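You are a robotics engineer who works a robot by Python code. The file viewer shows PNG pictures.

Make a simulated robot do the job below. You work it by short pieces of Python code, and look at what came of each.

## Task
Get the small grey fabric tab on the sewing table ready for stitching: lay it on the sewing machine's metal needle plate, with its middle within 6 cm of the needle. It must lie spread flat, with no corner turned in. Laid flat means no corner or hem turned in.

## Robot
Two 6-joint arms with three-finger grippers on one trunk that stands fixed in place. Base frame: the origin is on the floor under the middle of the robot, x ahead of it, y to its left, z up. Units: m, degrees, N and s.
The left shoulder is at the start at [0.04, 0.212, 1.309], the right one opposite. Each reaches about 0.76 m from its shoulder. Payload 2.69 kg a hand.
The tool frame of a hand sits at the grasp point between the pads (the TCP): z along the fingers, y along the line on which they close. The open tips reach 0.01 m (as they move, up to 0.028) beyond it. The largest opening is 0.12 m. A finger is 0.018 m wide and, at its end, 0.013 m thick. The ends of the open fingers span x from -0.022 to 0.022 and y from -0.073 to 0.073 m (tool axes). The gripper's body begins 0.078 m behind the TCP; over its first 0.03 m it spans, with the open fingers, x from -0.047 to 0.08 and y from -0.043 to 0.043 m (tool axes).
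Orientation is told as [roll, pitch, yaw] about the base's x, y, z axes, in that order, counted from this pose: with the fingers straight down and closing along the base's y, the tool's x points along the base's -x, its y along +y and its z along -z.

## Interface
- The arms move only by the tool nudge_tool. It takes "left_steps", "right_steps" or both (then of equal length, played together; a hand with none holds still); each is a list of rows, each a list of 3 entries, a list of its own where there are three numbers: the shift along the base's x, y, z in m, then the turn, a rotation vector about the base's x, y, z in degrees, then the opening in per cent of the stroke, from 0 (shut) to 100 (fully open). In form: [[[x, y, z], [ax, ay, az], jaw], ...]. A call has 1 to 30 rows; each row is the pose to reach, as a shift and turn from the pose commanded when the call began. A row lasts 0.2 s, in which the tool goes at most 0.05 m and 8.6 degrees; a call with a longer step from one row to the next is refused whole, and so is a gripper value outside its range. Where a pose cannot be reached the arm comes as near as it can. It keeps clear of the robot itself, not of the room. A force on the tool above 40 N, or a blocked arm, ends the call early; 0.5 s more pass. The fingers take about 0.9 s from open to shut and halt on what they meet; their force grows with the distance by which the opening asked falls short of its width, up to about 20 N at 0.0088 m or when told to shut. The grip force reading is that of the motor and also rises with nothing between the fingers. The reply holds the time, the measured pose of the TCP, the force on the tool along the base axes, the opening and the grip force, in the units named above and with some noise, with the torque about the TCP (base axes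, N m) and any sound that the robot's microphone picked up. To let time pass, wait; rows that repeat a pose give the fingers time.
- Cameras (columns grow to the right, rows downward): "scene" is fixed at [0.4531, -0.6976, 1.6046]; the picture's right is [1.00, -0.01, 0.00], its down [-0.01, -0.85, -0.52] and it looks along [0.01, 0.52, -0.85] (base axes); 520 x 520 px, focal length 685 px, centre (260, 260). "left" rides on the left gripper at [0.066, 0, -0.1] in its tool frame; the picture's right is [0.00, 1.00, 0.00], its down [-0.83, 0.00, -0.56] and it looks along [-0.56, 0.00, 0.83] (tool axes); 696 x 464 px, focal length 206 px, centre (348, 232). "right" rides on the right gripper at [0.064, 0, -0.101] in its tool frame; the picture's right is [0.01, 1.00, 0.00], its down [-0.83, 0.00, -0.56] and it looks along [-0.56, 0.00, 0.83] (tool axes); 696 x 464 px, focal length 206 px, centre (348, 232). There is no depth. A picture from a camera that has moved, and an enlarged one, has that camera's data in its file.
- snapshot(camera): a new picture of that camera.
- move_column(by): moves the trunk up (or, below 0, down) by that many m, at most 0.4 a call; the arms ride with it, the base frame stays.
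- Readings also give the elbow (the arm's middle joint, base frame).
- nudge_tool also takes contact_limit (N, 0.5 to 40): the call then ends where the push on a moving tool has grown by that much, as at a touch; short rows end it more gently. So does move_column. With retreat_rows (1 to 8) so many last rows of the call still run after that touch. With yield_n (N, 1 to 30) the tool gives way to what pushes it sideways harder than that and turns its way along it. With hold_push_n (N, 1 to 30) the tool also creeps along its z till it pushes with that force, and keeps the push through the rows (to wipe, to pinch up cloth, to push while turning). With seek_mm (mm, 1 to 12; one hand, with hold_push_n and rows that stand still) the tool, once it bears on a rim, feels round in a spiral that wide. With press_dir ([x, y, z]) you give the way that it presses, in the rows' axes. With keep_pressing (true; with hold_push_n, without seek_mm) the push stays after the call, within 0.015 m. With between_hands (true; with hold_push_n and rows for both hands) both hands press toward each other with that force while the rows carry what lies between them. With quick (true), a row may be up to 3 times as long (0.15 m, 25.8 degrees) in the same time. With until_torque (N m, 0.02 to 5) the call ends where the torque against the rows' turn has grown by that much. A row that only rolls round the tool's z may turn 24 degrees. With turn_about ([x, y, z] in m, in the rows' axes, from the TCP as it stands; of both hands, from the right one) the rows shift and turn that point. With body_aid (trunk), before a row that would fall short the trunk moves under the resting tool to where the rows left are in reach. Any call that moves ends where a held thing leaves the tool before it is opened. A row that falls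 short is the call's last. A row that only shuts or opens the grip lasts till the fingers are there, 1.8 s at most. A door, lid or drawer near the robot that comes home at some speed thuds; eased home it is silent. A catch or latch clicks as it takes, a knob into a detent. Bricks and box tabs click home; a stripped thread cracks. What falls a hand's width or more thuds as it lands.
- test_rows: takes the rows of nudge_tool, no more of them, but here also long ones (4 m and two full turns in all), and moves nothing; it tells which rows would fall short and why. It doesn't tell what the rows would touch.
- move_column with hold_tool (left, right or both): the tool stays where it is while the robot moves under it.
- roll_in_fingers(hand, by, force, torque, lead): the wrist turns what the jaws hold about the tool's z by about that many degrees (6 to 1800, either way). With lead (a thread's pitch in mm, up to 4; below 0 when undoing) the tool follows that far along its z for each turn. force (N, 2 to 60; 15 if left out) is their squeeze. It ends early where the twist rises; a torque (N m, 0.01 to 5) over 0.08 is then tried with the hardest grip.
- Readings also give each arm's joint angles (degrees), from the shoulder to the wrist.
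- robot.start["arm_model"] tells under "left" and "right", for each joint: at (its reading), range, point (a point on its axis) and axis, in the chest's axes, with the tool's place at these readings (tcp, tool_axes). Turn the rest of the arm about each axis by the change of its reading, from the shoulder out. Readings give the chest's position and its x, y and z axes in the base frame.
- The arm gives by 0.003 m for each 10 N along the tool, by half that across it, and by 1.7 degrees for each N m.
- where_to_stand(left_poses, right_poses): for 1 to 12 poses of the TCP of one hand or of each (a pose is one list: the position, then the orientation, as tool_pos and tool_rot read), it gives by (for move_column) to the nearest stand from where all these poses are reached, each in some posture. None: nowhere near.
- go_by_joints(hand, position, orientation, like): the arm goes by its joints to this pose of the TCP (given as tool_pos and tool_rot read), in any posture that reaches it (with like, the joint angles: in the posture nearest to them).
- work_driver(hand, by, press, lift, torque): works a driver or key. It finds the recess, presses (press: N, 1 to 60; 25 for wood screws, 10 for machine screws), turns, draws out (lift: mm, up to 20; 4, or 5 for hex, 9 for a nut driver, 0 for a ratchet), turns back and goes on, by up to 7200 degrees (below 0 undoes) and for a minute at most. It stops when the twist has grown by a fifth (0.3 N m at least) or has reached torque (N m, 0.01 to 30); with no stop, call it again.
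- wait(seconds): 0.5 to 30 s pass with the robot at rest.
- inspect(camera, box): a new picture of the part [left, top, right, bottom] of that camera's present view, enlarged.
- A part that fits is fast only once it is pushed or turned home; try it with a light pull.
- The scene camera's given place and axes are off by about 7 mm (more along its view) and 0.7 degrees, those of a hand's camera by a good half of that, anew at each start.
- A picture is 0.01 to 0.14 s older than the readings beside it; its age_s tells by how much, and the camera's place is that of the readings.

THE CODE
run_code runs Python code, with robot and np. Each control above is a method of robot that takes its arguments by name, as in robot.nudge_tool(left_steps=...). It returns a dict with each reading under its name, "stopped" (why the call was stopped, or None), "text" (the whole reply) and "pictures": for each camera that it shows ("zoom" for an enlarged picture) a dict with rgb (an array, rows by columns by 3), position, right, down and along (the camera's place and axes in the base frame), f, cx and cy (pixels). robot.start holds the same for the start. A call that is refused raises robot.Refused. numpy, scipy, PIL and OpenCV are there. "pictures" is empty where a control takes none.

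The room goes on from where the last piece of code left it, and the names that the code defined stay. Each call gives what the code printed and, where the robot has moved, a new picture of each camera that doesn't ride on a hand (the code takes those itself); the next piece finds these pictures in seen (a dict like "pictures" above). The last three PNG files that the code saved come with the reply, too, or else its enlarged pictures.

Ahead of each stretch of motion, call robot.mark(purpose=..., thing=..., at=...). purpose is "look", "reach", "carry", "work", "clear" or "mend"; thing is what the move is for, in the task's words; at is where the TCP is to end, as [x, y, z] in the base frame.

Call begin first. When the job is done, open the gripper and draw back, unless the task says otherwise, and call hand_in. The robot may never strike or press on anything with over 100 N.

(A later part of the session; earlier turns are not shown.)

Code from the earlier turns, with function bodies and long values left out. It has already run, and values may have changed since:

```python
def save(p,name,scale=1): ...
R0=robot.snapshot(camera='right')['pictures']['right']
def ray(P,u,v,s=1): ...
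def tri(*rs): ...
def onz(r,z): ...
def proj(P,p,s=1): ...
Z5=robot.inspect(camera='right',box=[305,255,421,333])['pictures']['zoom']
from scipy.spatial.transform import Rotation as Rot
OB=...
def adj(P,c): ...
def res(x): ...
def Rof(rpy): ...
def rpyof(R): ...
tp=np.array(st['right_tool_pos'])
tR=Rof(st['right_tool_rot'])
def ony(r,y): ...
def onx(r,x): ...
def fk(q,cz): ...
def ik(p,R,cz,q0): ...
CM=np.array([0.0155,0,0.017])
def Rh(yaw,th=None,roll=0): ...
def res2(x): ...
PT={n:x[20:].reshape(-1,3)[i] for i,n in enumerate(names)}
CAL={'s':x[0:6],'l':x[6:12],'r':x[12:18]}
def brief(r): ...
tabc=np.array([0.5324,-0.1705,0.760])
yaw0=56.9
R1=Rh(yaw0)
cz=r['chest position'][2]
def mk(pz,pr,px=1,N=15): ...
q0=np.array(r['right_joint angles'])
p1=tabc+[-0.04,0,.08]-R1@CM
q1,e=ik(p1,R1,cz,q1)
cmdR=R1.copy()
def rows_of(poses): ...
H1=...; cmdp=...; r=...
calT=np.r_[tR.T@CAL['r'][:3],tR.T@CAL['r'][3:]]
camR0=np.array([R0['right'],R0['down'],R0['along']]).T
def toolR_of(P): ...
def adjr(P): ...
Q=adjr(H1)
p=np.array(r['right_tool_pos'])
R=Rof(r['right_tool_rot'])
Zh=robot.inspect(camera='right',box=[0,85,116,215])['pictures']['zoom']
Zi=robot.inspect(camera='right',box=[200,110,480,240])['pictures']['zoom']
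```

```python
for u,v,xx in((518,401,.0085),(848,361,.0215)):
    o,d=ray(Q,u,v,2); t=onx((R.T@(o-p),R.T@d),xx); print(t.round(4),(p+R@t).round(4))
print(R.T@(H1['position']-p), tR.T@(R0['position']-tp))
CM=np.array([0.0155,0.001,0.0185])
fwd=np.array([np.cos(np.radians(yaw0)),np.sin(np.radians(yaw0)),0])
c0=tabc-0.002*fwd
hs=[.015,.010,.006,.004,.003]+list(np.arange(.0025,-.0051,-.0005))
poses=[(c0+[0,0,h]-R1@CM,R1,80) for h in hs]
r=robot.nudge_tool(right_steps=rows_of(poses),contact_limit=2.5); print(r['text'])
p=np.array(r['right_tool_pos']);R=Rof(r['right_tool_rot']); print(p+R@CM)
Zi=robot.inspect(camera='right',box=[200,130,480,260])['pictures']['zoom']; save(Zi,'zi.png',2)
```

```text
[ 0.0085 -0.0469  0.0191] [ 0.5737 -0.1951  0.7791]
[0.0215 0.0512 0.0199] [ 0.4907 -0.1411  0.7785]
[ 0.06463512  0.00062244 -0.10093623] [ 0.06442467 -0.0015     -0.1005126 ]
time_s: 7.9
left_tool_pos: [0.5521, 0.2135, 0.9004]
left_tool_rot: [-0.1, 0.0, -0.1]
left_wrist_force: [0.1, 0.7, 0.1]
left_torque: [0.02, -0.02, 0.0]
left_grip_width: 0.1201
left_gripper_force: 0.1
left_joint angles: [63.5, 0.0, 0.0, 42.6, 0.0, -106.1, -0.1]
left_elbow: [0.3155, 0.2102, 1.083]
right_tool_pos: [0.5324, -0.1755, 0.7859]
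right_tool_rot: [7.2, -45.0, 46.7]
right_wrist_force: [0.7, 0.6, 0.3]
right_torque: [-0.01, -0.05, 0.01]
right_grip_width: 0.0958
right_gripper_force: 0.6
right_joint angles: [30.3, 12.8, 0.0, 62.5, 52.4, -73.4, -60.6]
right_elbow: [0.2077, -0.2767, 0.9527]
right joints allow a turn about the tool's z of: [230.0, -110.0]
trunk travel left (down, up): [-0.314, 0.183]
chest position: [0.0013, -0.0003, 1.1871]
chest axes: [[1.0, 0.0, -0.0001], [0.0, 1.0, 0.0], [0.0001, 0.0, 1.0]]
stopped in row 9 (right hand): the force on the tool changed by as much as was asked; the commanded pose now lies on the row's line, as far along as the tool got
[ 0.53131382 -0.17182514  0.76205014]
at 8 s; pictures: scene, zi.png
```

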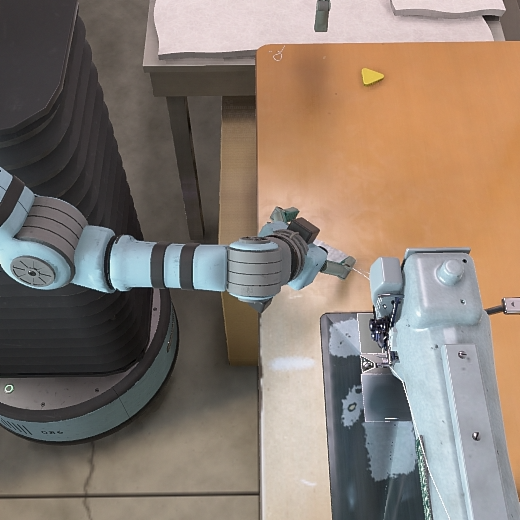

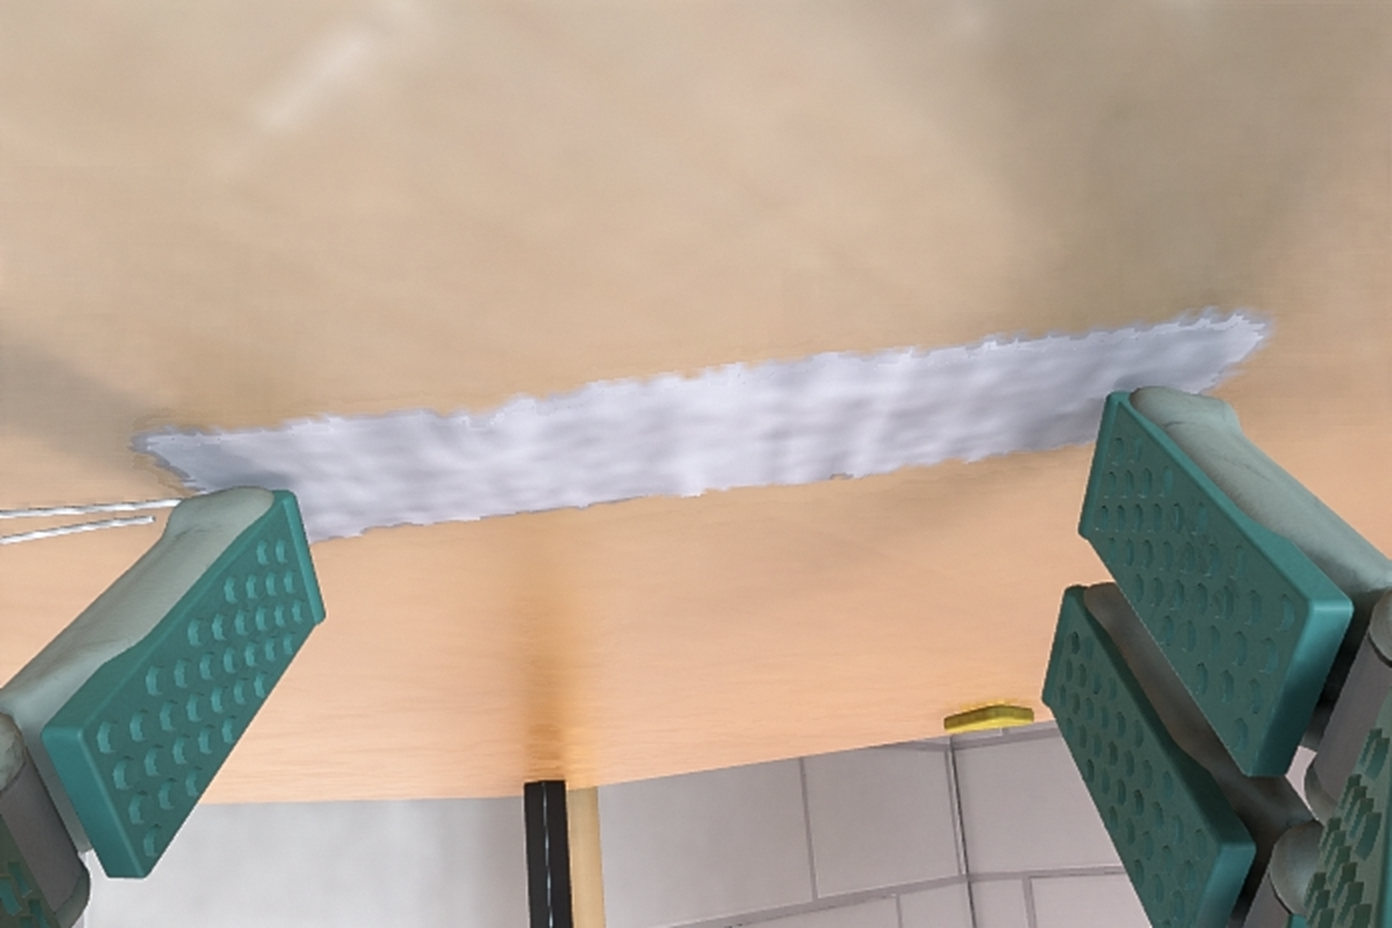

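```python
cmdp=c0+[0,0,0.002]-R1@CM; cmdR=R1.copy()
def axv(y): return np.array([-np.sin(np.radians(y)),np.cos(np.radians(y)),0])
Ld0=c0-0.0505*axv(yaw0); Ld1=np.array([0.578,-0.4025,0.76]); SL=np.linalg.norm(Ld1-Ld0)
def pathpose(s,z):
    L=Ld0+(Ld1-Ld0)*s/SL
    yw=2*np.degrees(np.arctan(np.tan(np.radians(yaw0/2))*np.exp(-s/0.088)))
    c=L+0.0505*axv(yw); c[2]=z; R=Rh(yw)
    return (c-R@CM,R,80)
cF=np.array([0.600,-0.352,0.763])
robot.mark(purpose='carry',thing='small grey fabric tab',at=(cF-Rh(0)@CM).round(4).tolist())
poses=[pathpose(s,0.762) for s in(0,0,0,.002,.006,.012,.019,.026,.033,.039,.043,.045)]
r=robot.nudge_tool(right_steps=rows_of(poses),hold_push_n=4,press_dir=[0,0,-1]); print(r['text'])
p=np.array(r['right_tool_pos']);R=Rof(r['right_tool_rot']); print(p+R@CM, poses[-1][0], rpyof(poses[-1][1]))
Zi=robot.inspect(camera='right',box=[120,110,480,280])['pictures']['zoom']; save(Zi,'zi.png',2)
Zs=robot.inspect(camera='scene',box=[250,200,420,370])['pictures']['zoom']; save(Zs,'zs.png',2)
```

```text
time_s: 10.7
left_tool_pos: [0.5517, 0.2119, 0.9011]
left_tool_rot: [-0.1, 0.0, -0.1]
left_wrist_force: [1.0, 0.5, 0.0]
left_torque: [0.02, -0.02, 0.01]
left_grip_width: 0.1201
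left_gripper_force: 0.0
left_joint angles: [63.5, 0.0, 0.0, 42.6, 0.0, -106.1, -0.1]
left_elbow: [0.3155, 0.2102, 1.083]
right_tool_pos: [0.5445, -0.2075, 0.7849]
right_tool_rot: [7.0, -45.1, 26.1]
right_wrist_force: [0.1, 0.8, 5.1]
right_torque: [0.0, 0.0, 0.0]
right_grip_width: 0.0966
right_gripper_force: 0.6
right_joint angles: [23.2, 13.1, 0.0, 74.0, 42.8, -63.0, -38.2]
right_elbow: [0.1791, -0.2797, 0.9365]
right joints allow a turn about the tool's z of: [210.0, -130.0]
trunk travel left (down, up): [-0.314, 0.183]
chest position: [0.0007, 0.0001, 1.1872]
chest axes: [[1.0, 0.0, 0.0005], [0.0, 1.0, -0.0004], [-0.0005, 0.0004, 1.0]]
[ 0.5448489  -0.20371323  0.76104547] [ 0.54461444 -0.20775784  0.78584196] [  7.36757434 -45.02937026  25.64267635]
at 11 s; pictures: scene, zi.png, zs.png
```

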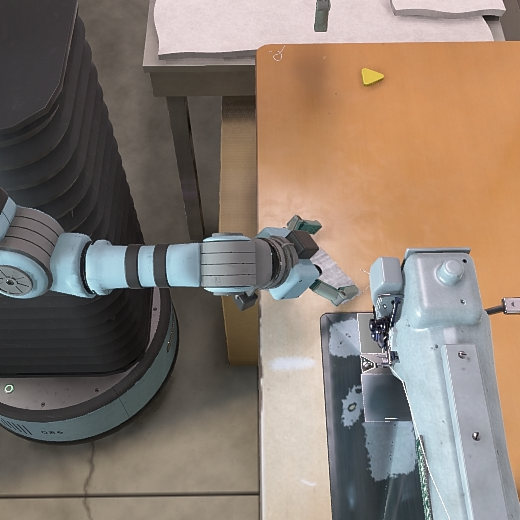

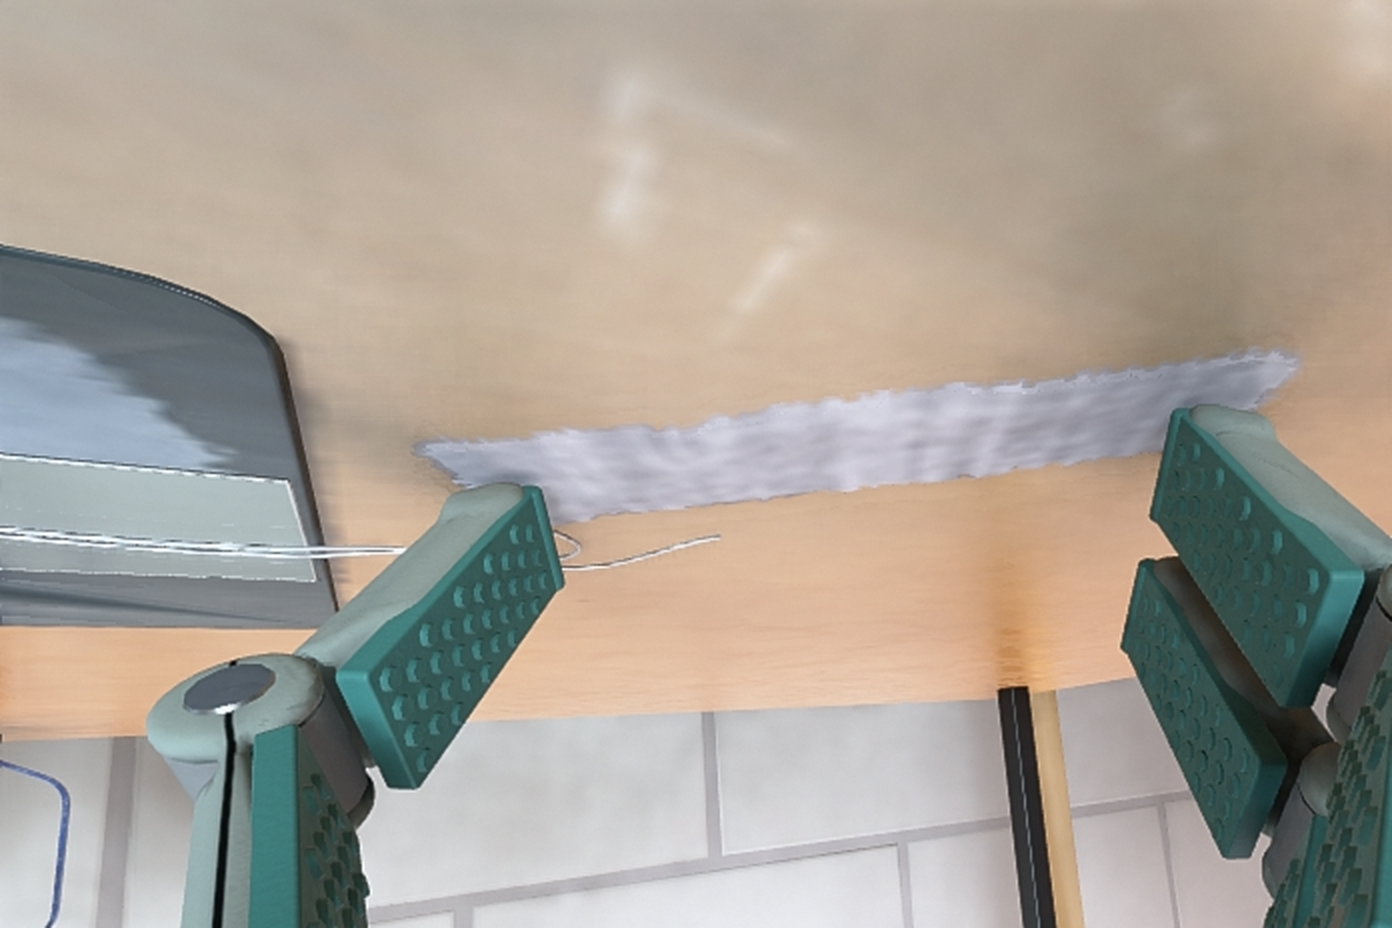

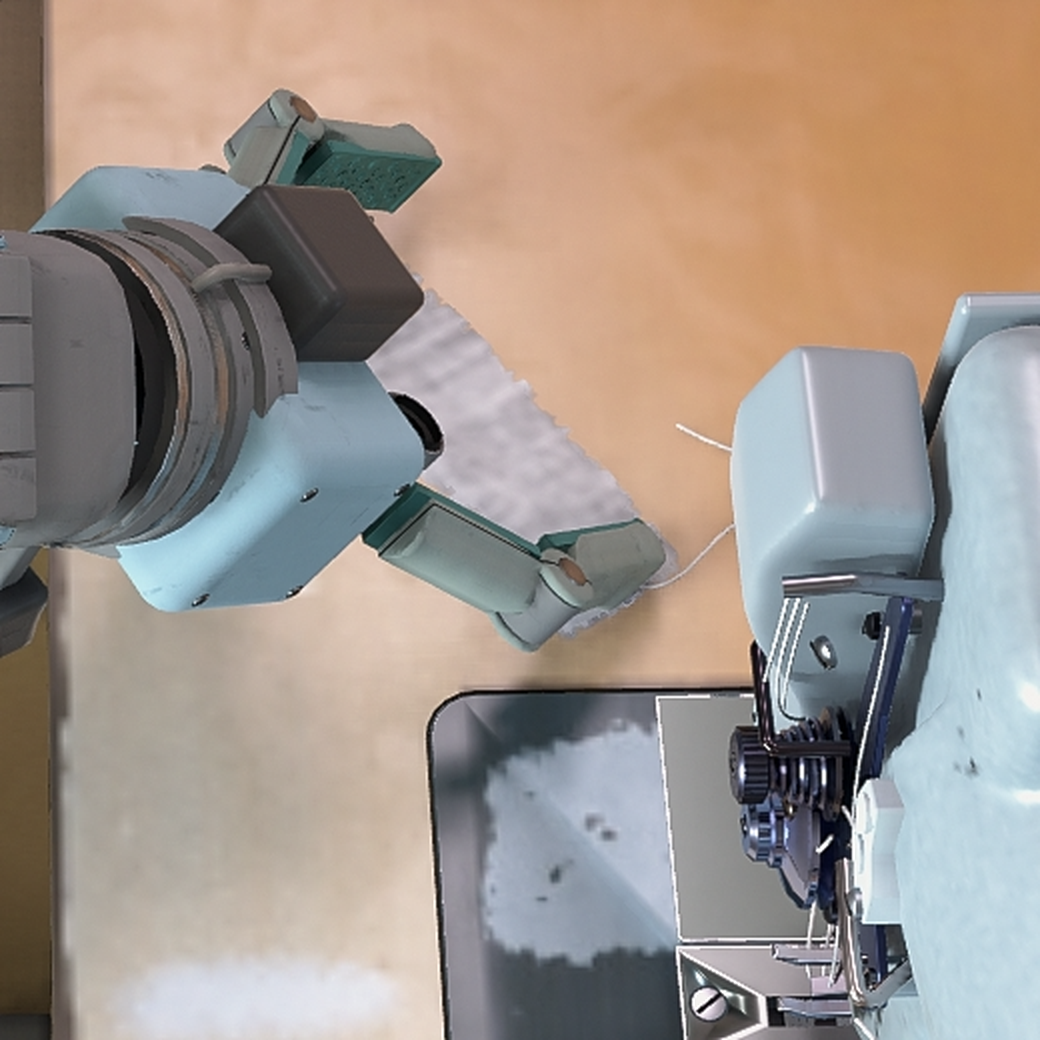

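```python
Zi=robot.inspect(camera='right',box=[195,180,325,266])['pictures']['zoom']; save(Zi,'zi.png',2)
Zs=robot.inspect(camera='scene',box=[315,255,395,335])['pictures']['zoom']; save(Zs,'zs.png',2)
Zl=robot.inspect(camera='left',box=[10,135,126,213])['pictures']['zoom']; save(Zl,'zl.png',2)
print(proj(robot.snapshot(camera='left')['pictures']['left'],[.58,-.25,.76]))
```

```text
[-28.68207    189.82232828]
at 11 s; pictures: zi.png, zs.png, zl.png
```

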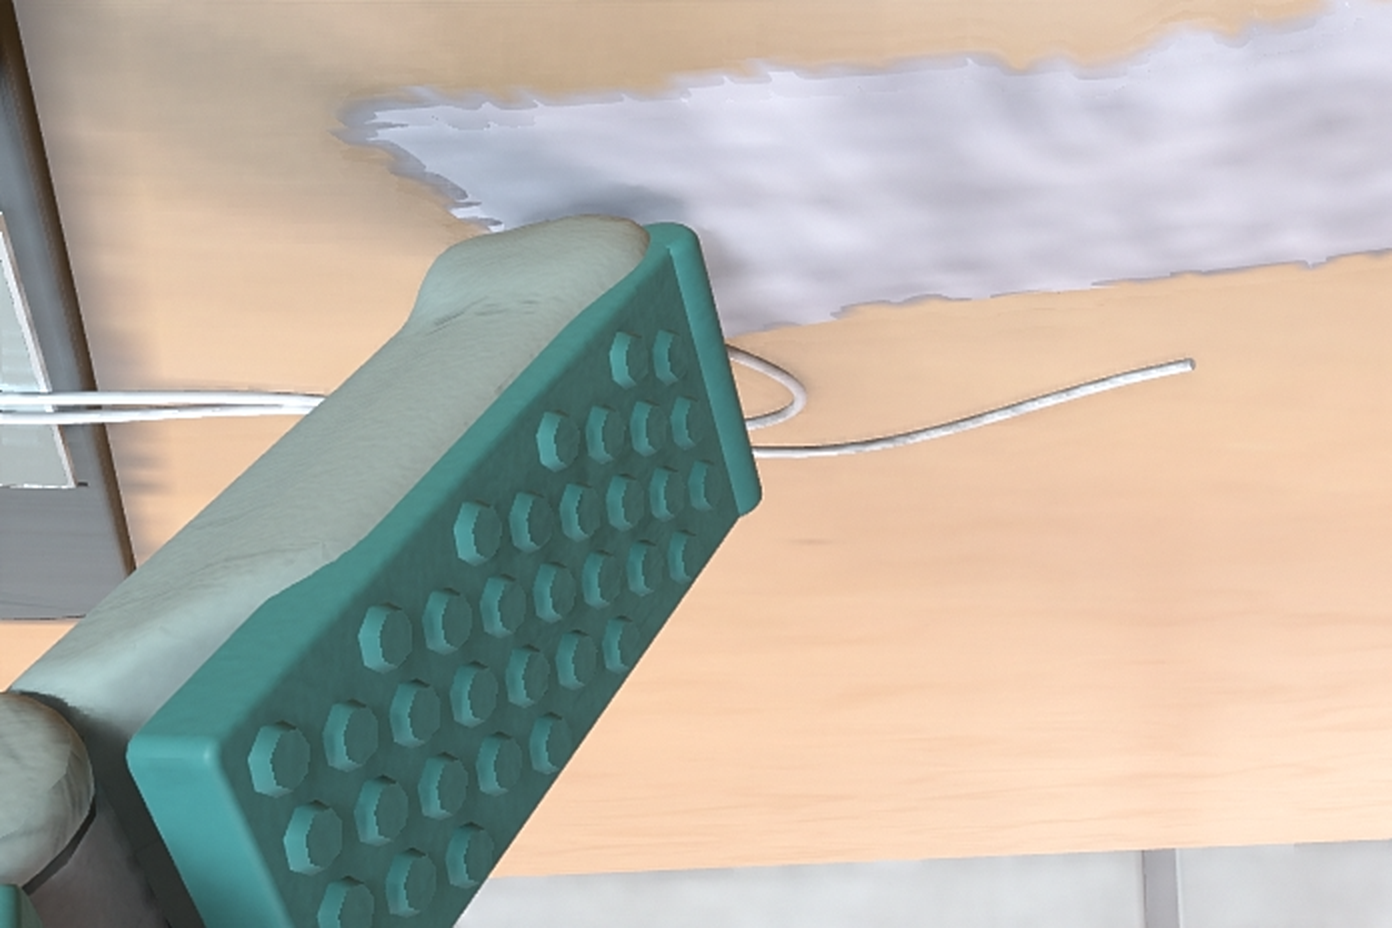

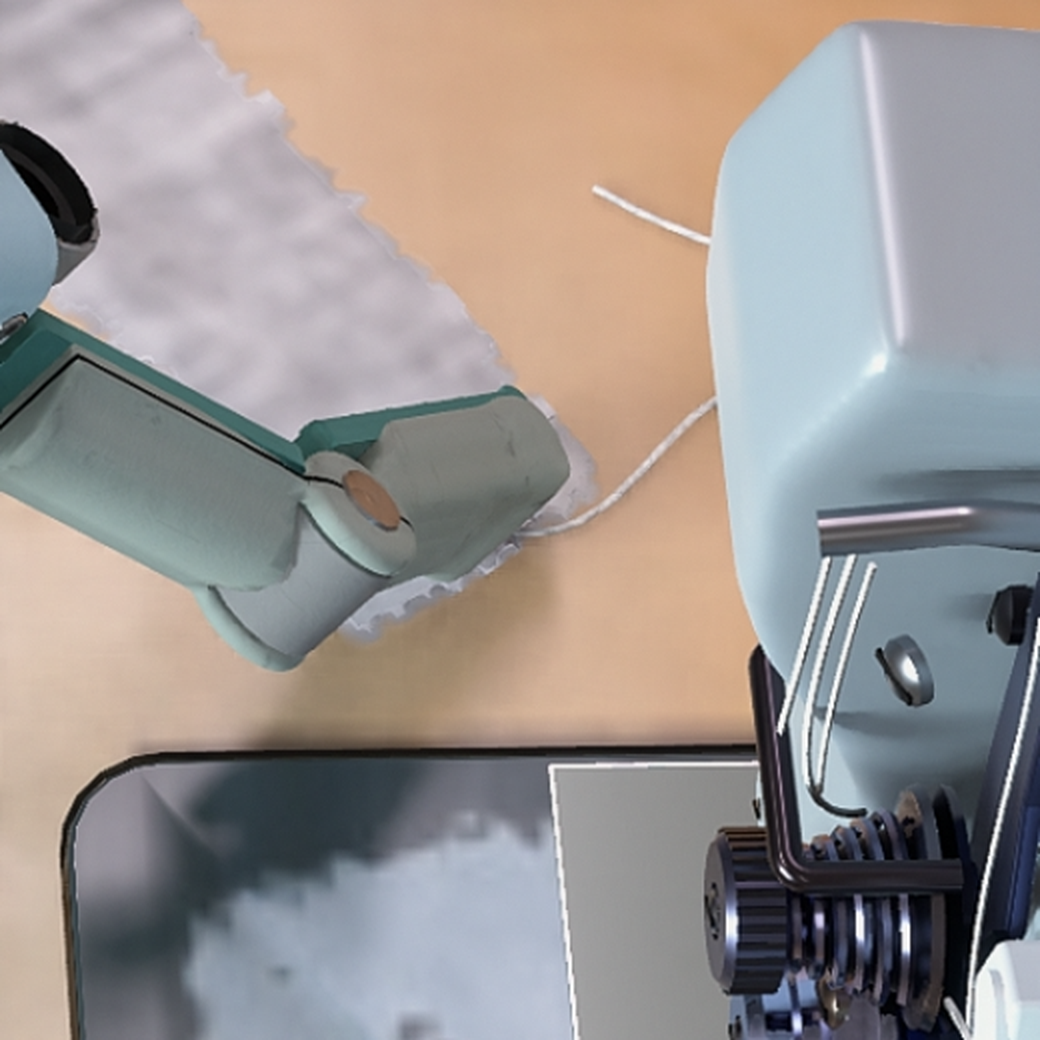

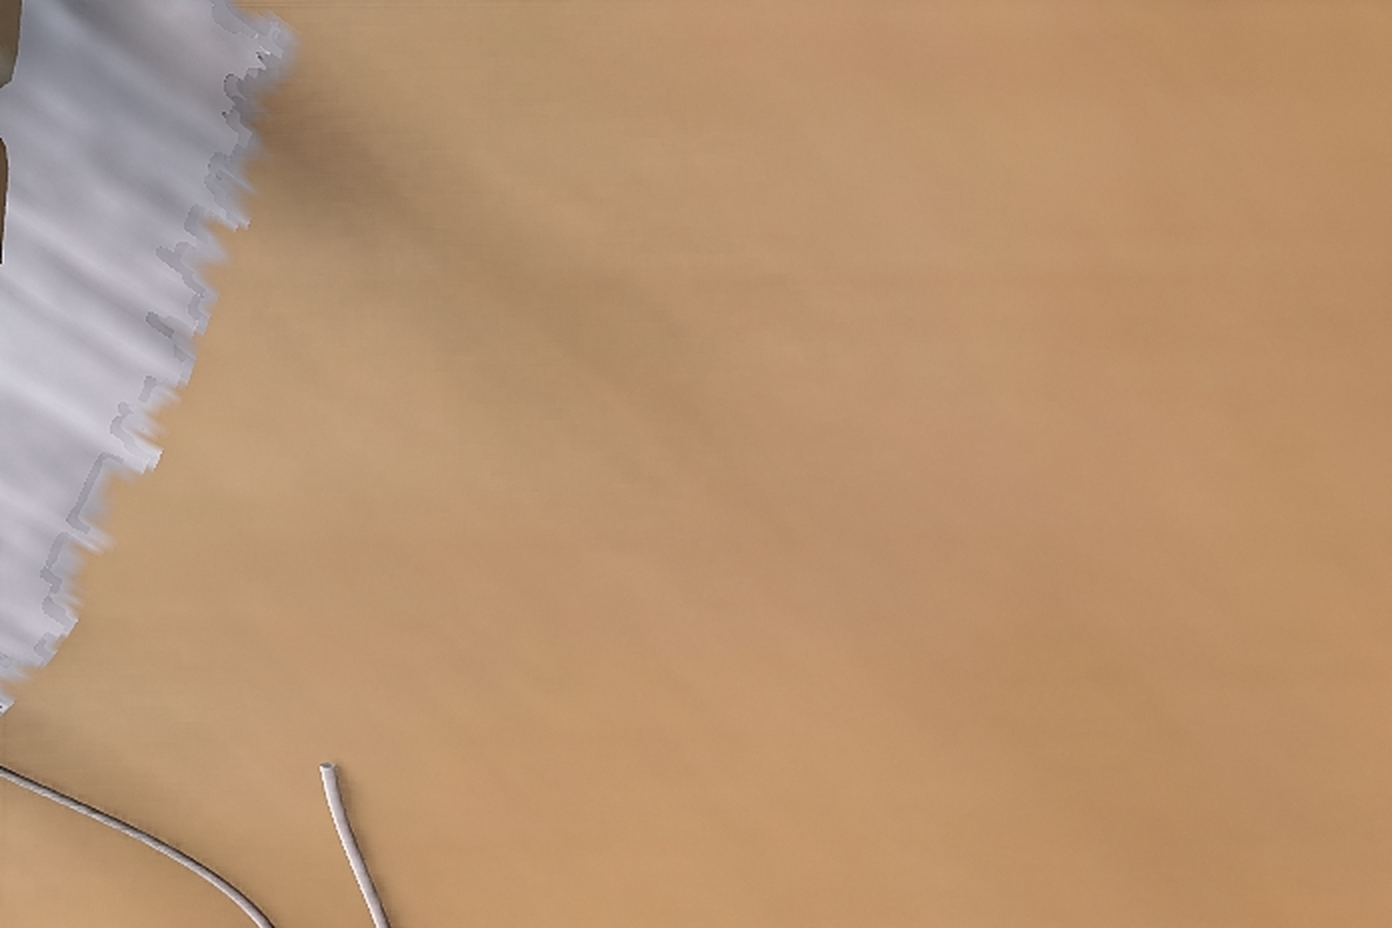

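```python
cmdp,cmdR,_=pathpose(0.045,0.762)   # height is kept by the push; rows are level
ss=[.047,.050]+list(np.arange(.0535,.0851,.0035))+[.089,.093,.095]
poses=[pathpose(s,0.762) for s in ss]
r=robot.nudge_tool(right_steps=rows_of(poses),hold_push_n=3,press_dir=[0,0,-1]); brief(r)
p=np.array(r['right_tool_pos']);R=Rof(r['right_tool_rot']); print(p+R@CM, poses[-1][0], rpyof(poses[-1][1]))
Zi=robot.inspect(camera='right',box=[120,110,480,280])['pictures']['zoom']; save(Zi,'zi.png',2)
Zs=robot.inspect(camera='scene',box=[300,260,410,370])['pictures']['zoom']; save(Zs,'zs.png',2)
H2=robot.snapshot(camera='right')['pictures']['right']; save(H2,'h2.png',2)
```

```text
{'stopped': None, 'time_s': 14.0, 'right_tool_pos': [0.5573, -0.2495, 0.7862], 'right_tool_rot': [7.0, -45.2, 10.6], 'right_wrist_force': [0.1, 0.5, 2.9], 'right_torque': [-0.07, -0.04, -0.01], 'right_grip_width': 0.0958, 'right_gripper_force': 0.2, 'right_joint angles': [21.4, 14.4, 0.0, 76.3, 33.9, -56.8, -21.8], 'chest position': [0.0011, -0.0001, 1.1871]}
[ 0.55868911 -0.24593653  0.76234896] [ 0.5563955  -0.25120223  0.78584196] [  7.36757434 -45.02937026  10.50363653]
at 14 s; pictures: scene, zi.png, zs.png, h2.png
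```

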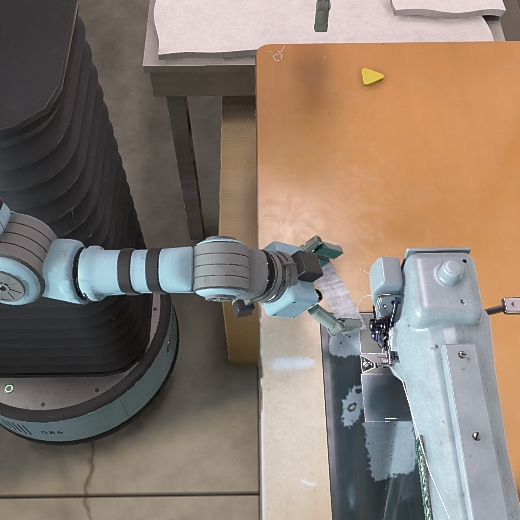

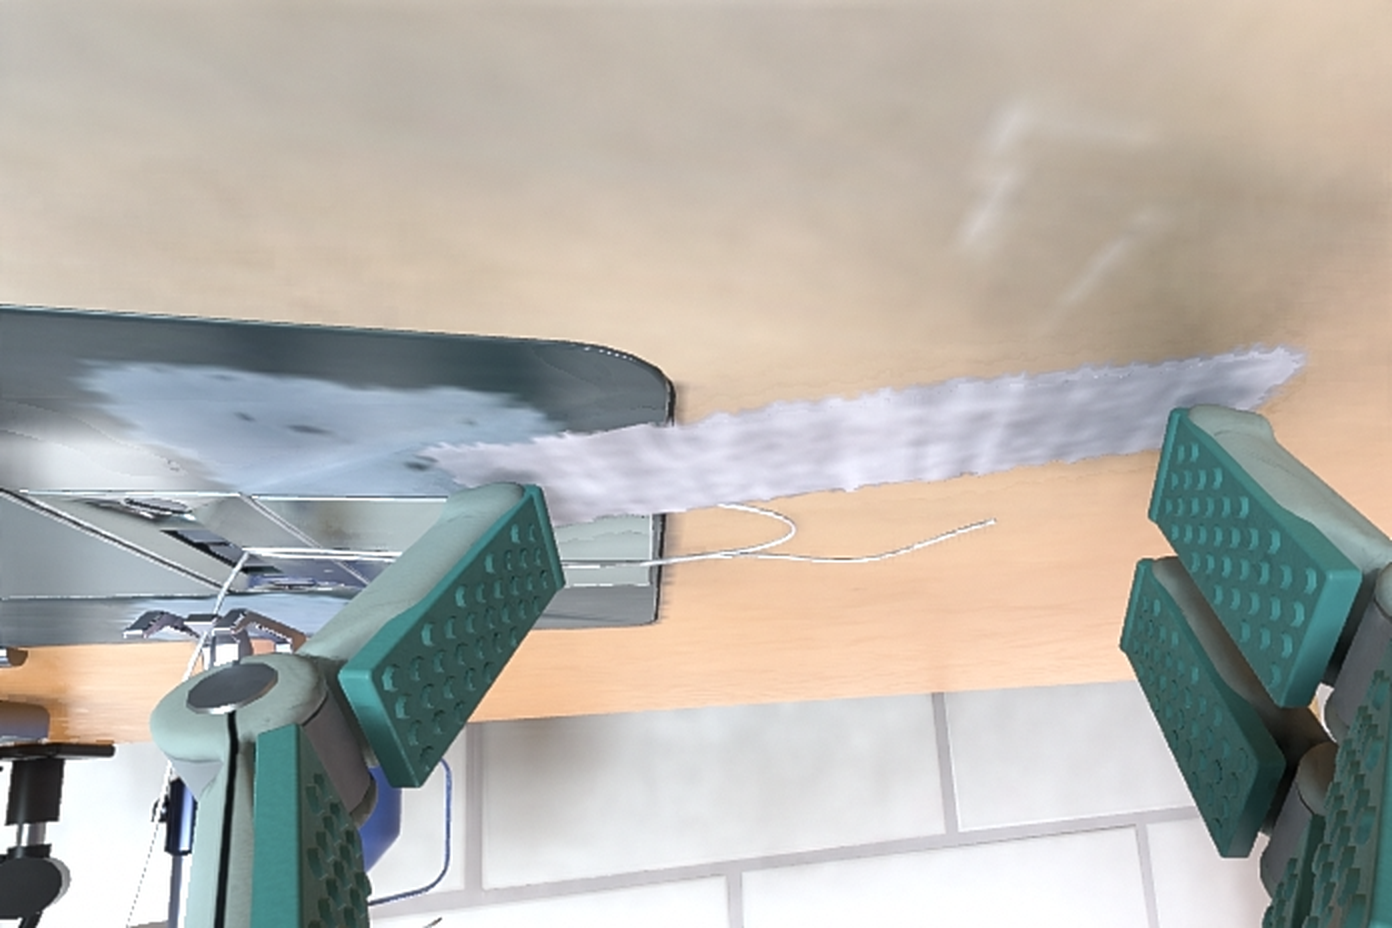

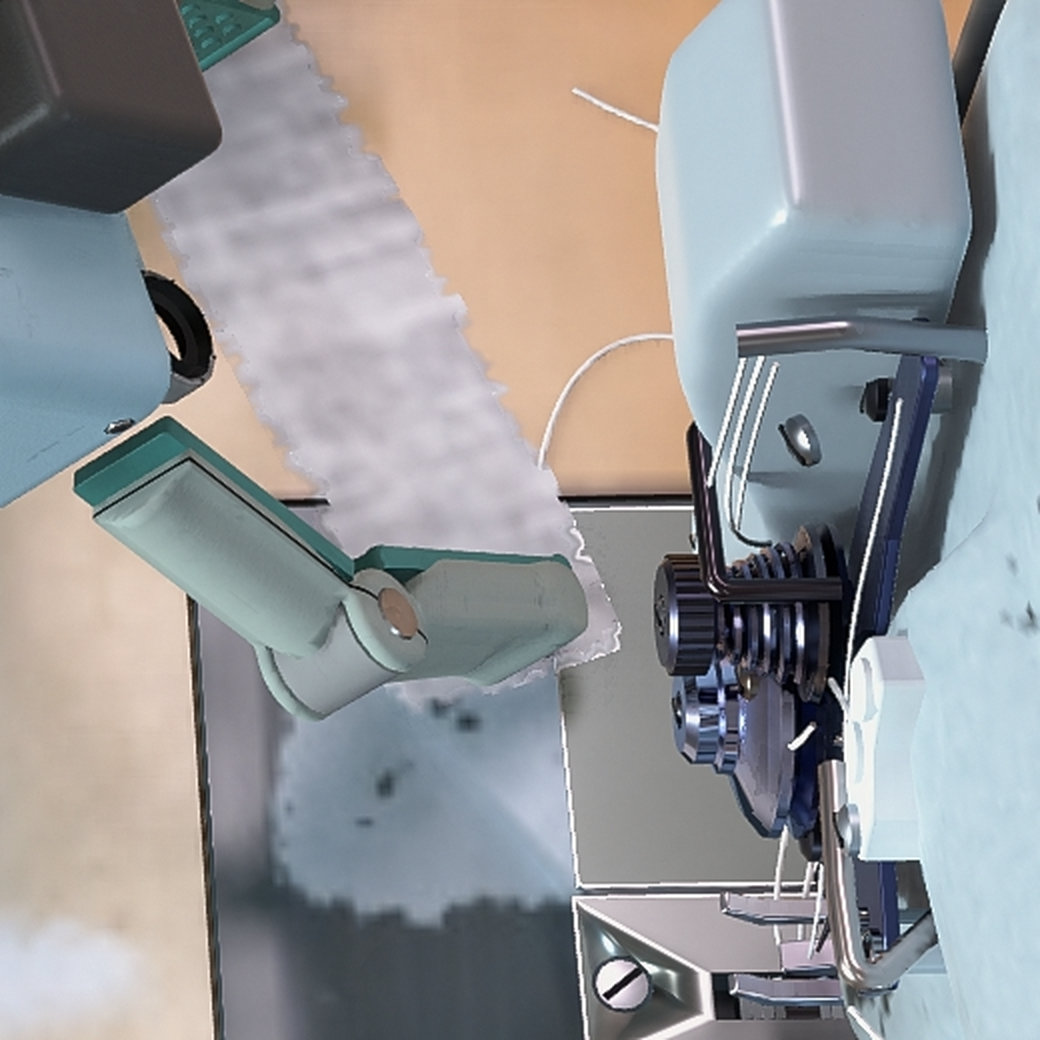

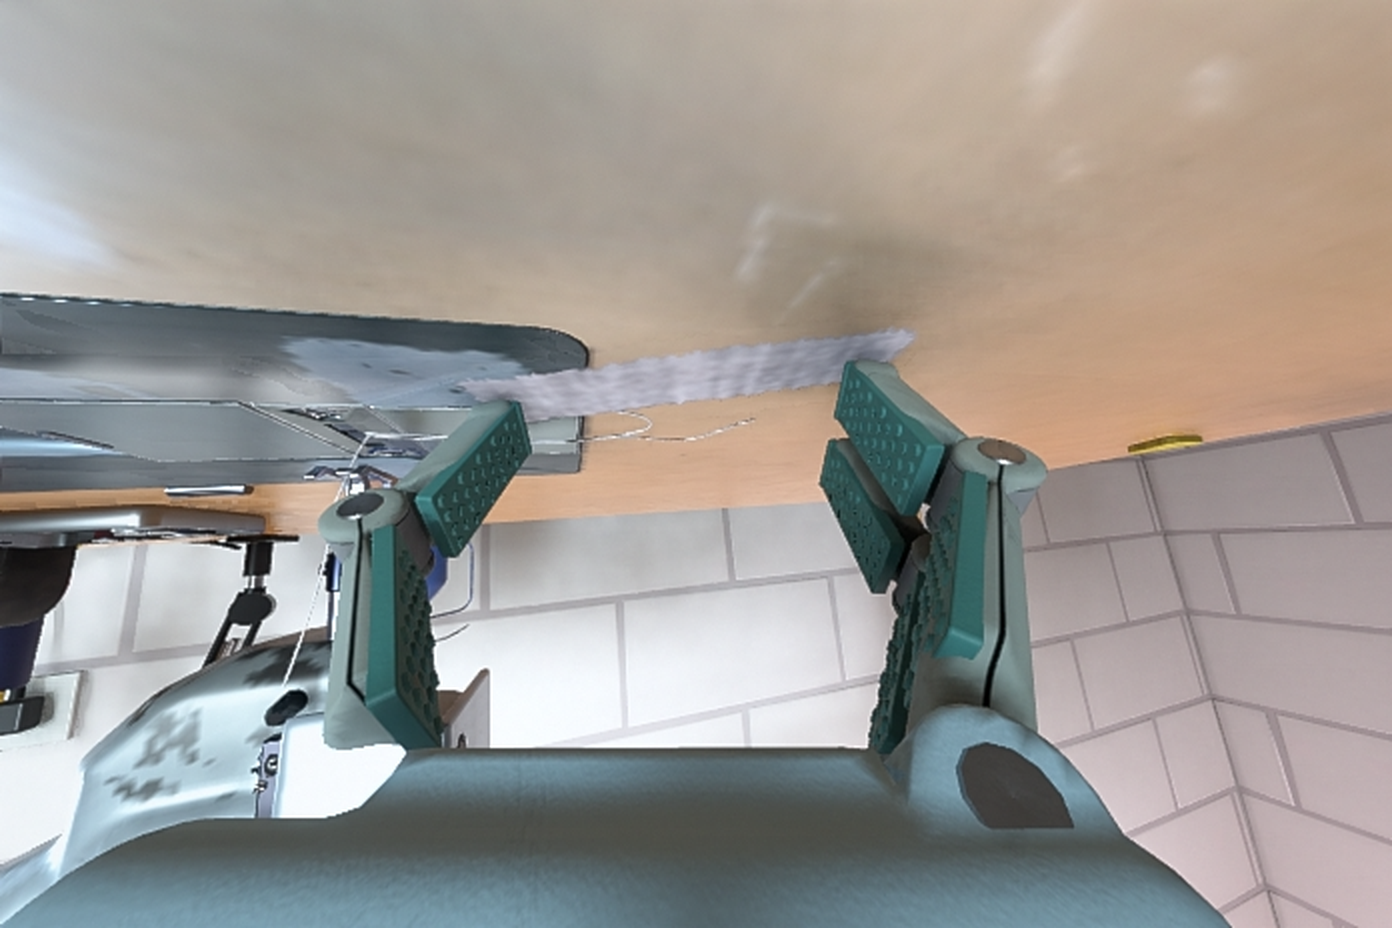

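```python
def plen(P): P=np.array(P); return np.linalg.norm(np.diff(P[:,:2],axis=0),axis=1).sum()
Q=adj(Z5,CAL['r'])
T0=[onz(ray(Q,u,v,2),.760) for u,v in((607,199),(630,197),(680,202),(760,216),(850,225),(940,222),(1020,218),(1080,217),(1130,203),(1200,163),(1275,110))]
print(np.round(T0,4),plen(T0),plen(T0[5:]))
Q=adj(Zs,CAL['s'])
T1=[onz(ray(Q,u,v,2),.760) for u,v in((672,339),(640,337),(605,348),(570,380),(548,425),(540,468))]
print(np.round(T1,4)); 
cs=[onz(ray(Q,u,v,2),.762) for u,v in((400,712),(628,652))]; print(cs, 'finger',p+R@[.0085,-.05,.019])
Q=adjr(Zi)
T2=[onz(ray(Q,u,v,2),.7605) for u,v in((660,562),(700,558),(740,553),(780,542),(795,528),(770,513),(720,505))]
print(np.round(T2,4),plen(T2))
# head geometry
Q=adjr(H2)
print('cover bottom',tri(ray(Q,287,727,2),ray(adj(Z5,CAL['r']),622,425,2)))
print('guide screw',tri(ray(Q,270,768,2),ray(adj(Z5,CAL['r']),590,512,2)))
Q=adjr(Zi)
print('toeR',tri(ray(Q,130,635,2),*[ray(adj(o[1],CAL[o[0]]),*o[2:]) for o in OB['toeR']]))
```

```text
[[ 0.6156 -0.3519  0.76  ]
 [ 0.6149 -0.3466  0.76  ]
 [ 0.6165 -0.335   0.76  ]
 [ 0.6209 -0.3162  0.76  ]
 [ 0.6238 -0.2951  0.76  ]
 [ 0.6228 -0.2742  0.76  ]
 [ 0.6214 -0.2557  0.76  ]
 [ 0.6211 -0.2418  0.76  ]
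 [ 0.6165 -0.2308  0.76  ]
 [ 0.6039 -0.2166  0.76  ]
 [ 0.5876 -0.2023  0.76  ]] 0.16365300872414643 0.08504125390399003
[[ 0.6081 -0.2483  0.76  ]
 [ 0.6034 -0.2479  0.76  ]
 [ 0.5981 -0.2497  0.76  ]
 [ 0.5925 -0.255   0.76  ]
 [ 0.5886 -0.2624  0.76  ]
 [ 0.5868 -0.2694  0.76  ]]
[array([ 0.56332241, -0.30919187,  0.762     ]), array([ 0.59676056, -0.30012188,  0.762     ])] finger [ 0.57751885 -0.29384931  0.76258673]
[[ 0.629  -0.2743  0.7605]
 [ 0.6258 -0.2655  0.7605]
 [ 0.6218 -0.2569  0.7605]
 [ 0.6129 -0.2492  0.7605]
 [ 0.6026 -0.2478  0.7605]
 [ 0.5929 -0.2544  0.7605]
 [ 0.5885 -0.2643  0.7605]] 0.06360273073285777
cover bottom (array([ 0.5911, -0.3523,  0.847 ]), [0.0005, 0.0005])
guide screw (array([ 0.6009, -0.3594,  0.8594]), [0.0003, 0.0003])
toeR (array([ 0.6036, -0.3578,  0.7781]), [0.0012, 0.0004, 0.0007, 0.0005])
at 14 s; pictures: none, as the robot has not moved
```

```python
cmdp,cmdR,_=pathpose(0.095,0.762)
poses=[pathpose(s,0.762) for s in(.097,.102,.108,.113,.115)]
r=robot.nudge_tool(right_steps=rows_of(poses),hold_push_n=3,press_dir=[0,0,-1]); brief(r)
p=np.array(r['right_tool_pos']);R=Rof(r['right_tool_rot']); print(p+R@CM, poses[-1][0], rpyof(poses[-1][1]))
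Zs_old=Zs
Zi=robot.inspect(camera='right',box=[180,150,400,260])['pictures']['zoom']; save(Zi,'zi.png',2)
Zs=robot.inspect(camera='scene',box=[300,260,410,370])['pictures']['zoom']; save(Zs,'zs.png',2)
```

```text
{'stopped': None, 'time_s': 15.5, 'right_tool_pos': [0.5601, -0.2697, 0.7863], 'right_tool_rot': [7.5, -45.3, 6.3], 'right_wrist_force': [-0.6, 0.2, 2.7], 'right_torque': [-0.12, -0.05, -0.01], 'right_grip_width': 0.0958, 'right_gripper_force': 0.4, 'right_joint angles': [21.6, 15.6, 0.0, 75.5, 32.4, -55.1, -17.8], 'chest position': [0.0011, 0.0, 1.1871]}
[ 0.56175579 -0.26609032  0.76247294] [ 0.56004751 -0.26991029  0.78584196] [  7.36757434 -45.02937026   6.32975398]
at 15 s; pictures: scene, zi.png, zs.png
```

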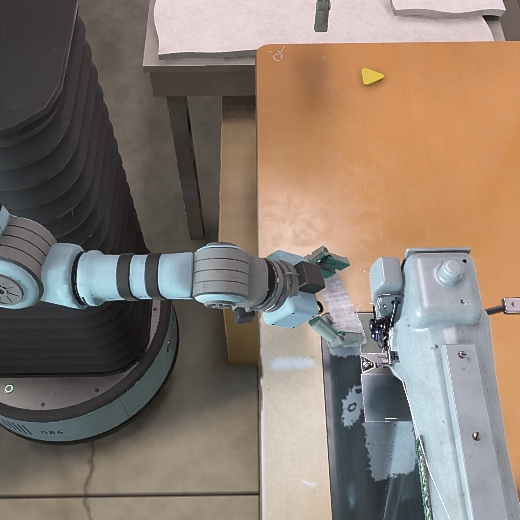

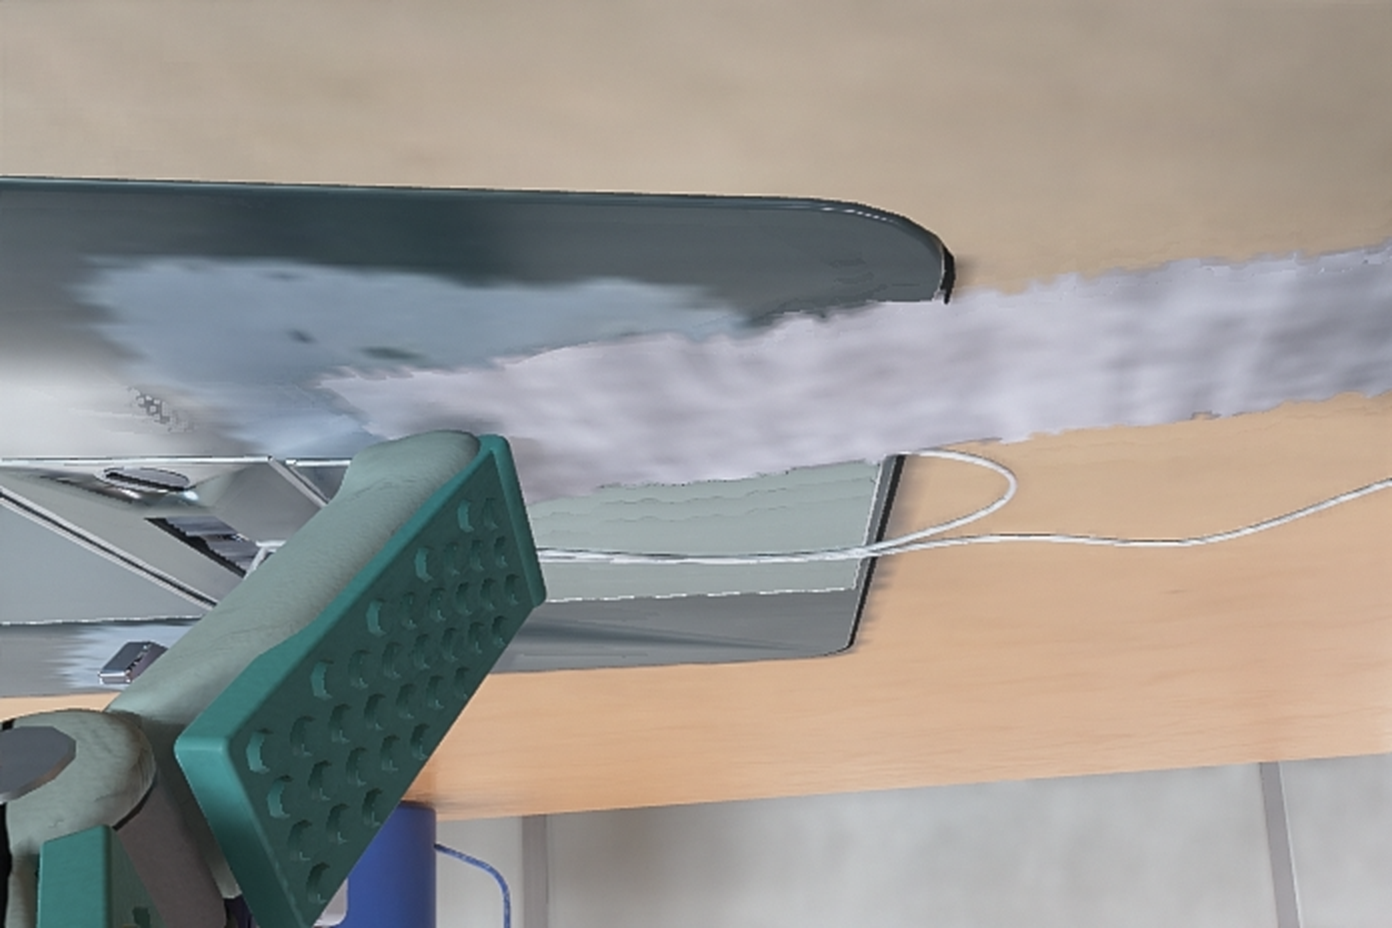

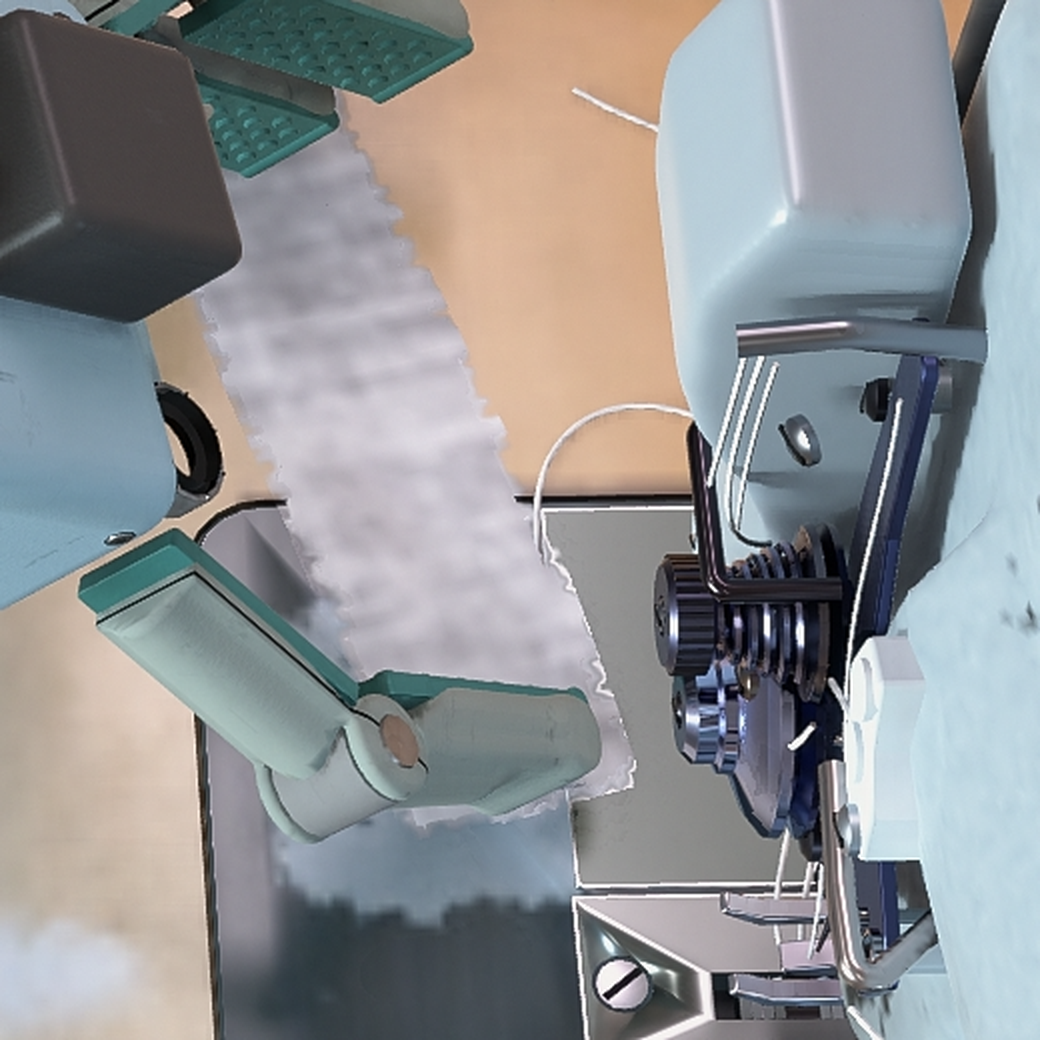

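```python
def pathpose(s,z,roll=0):
    L=Ld0+(Ld1-Ld0)*s/SL
    yw=2*np.degrees(np.arctan(np.tan(np.radians(yaw0/2))*np.exp(-s/0.088)))
    c=L+0.0505*axv(yw); c[2]=z; R=Rh(yw,roll=roll)
    return (c-R@CM,R,80)
cmdp,cmdR,_=pathpose(0.115,0.762)
poses=[pathpose(s,0.762,ro) for s,ro in((.116,-.8),(.117,-1.6),(.119,-2),(.123,-2),(.128,-2),(.132,-2),(.134,-2))]
r=robot.nudge_tool(right_steps=rows_of(poses),hold_push_n=3,press_dir=[0,0,-1]); brief(r)
cmdp,cmdR,_=poses[-1]
p=np.array(r['right_tool_pos']);R=Rof(r['right_tool_rot']); print(p+R@CM, poses[-1][0], rpyof(poses[-1][1]))
Zi=robot.inspect(camera='right',box=[180,130,480,280])['pictures']['zoom']; save(Zi,'zi.png',2)
Zs=robot.inspect(camera='scene',box=[300,260,410,370])['pictures']['zoom']; save(Zs,'zs.png',2)
```

```text
{'stopped': None, 'time_s': 17.2, 'right_tool_pos': [0.5625, -0.2866, 0.7873], 'right_tool_rot': [5.1, -45.3, 4.7], 'right_wrist_force': [-0.2, 0.8, 3.7], 'right_torque': [0.16, 0.01, -0.01], 'right_grip_width': 0.0965, 'right_gripper_force': 1.1, 'right_joint angles': [21.7, 16.3, 0.0, 75.5, 29.3, -54.1, -14.7], 'chest position': [0.0011, -0.0001, 1.1871]}
[ 0.56440839 -0.28379361  0.76338385] [ 0.56279666 -0.28726701  0.78593079] [  4.56729573 -45.354863     5.10950883]
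at 17 s; pictures: scene, zi.png, zs.png
```

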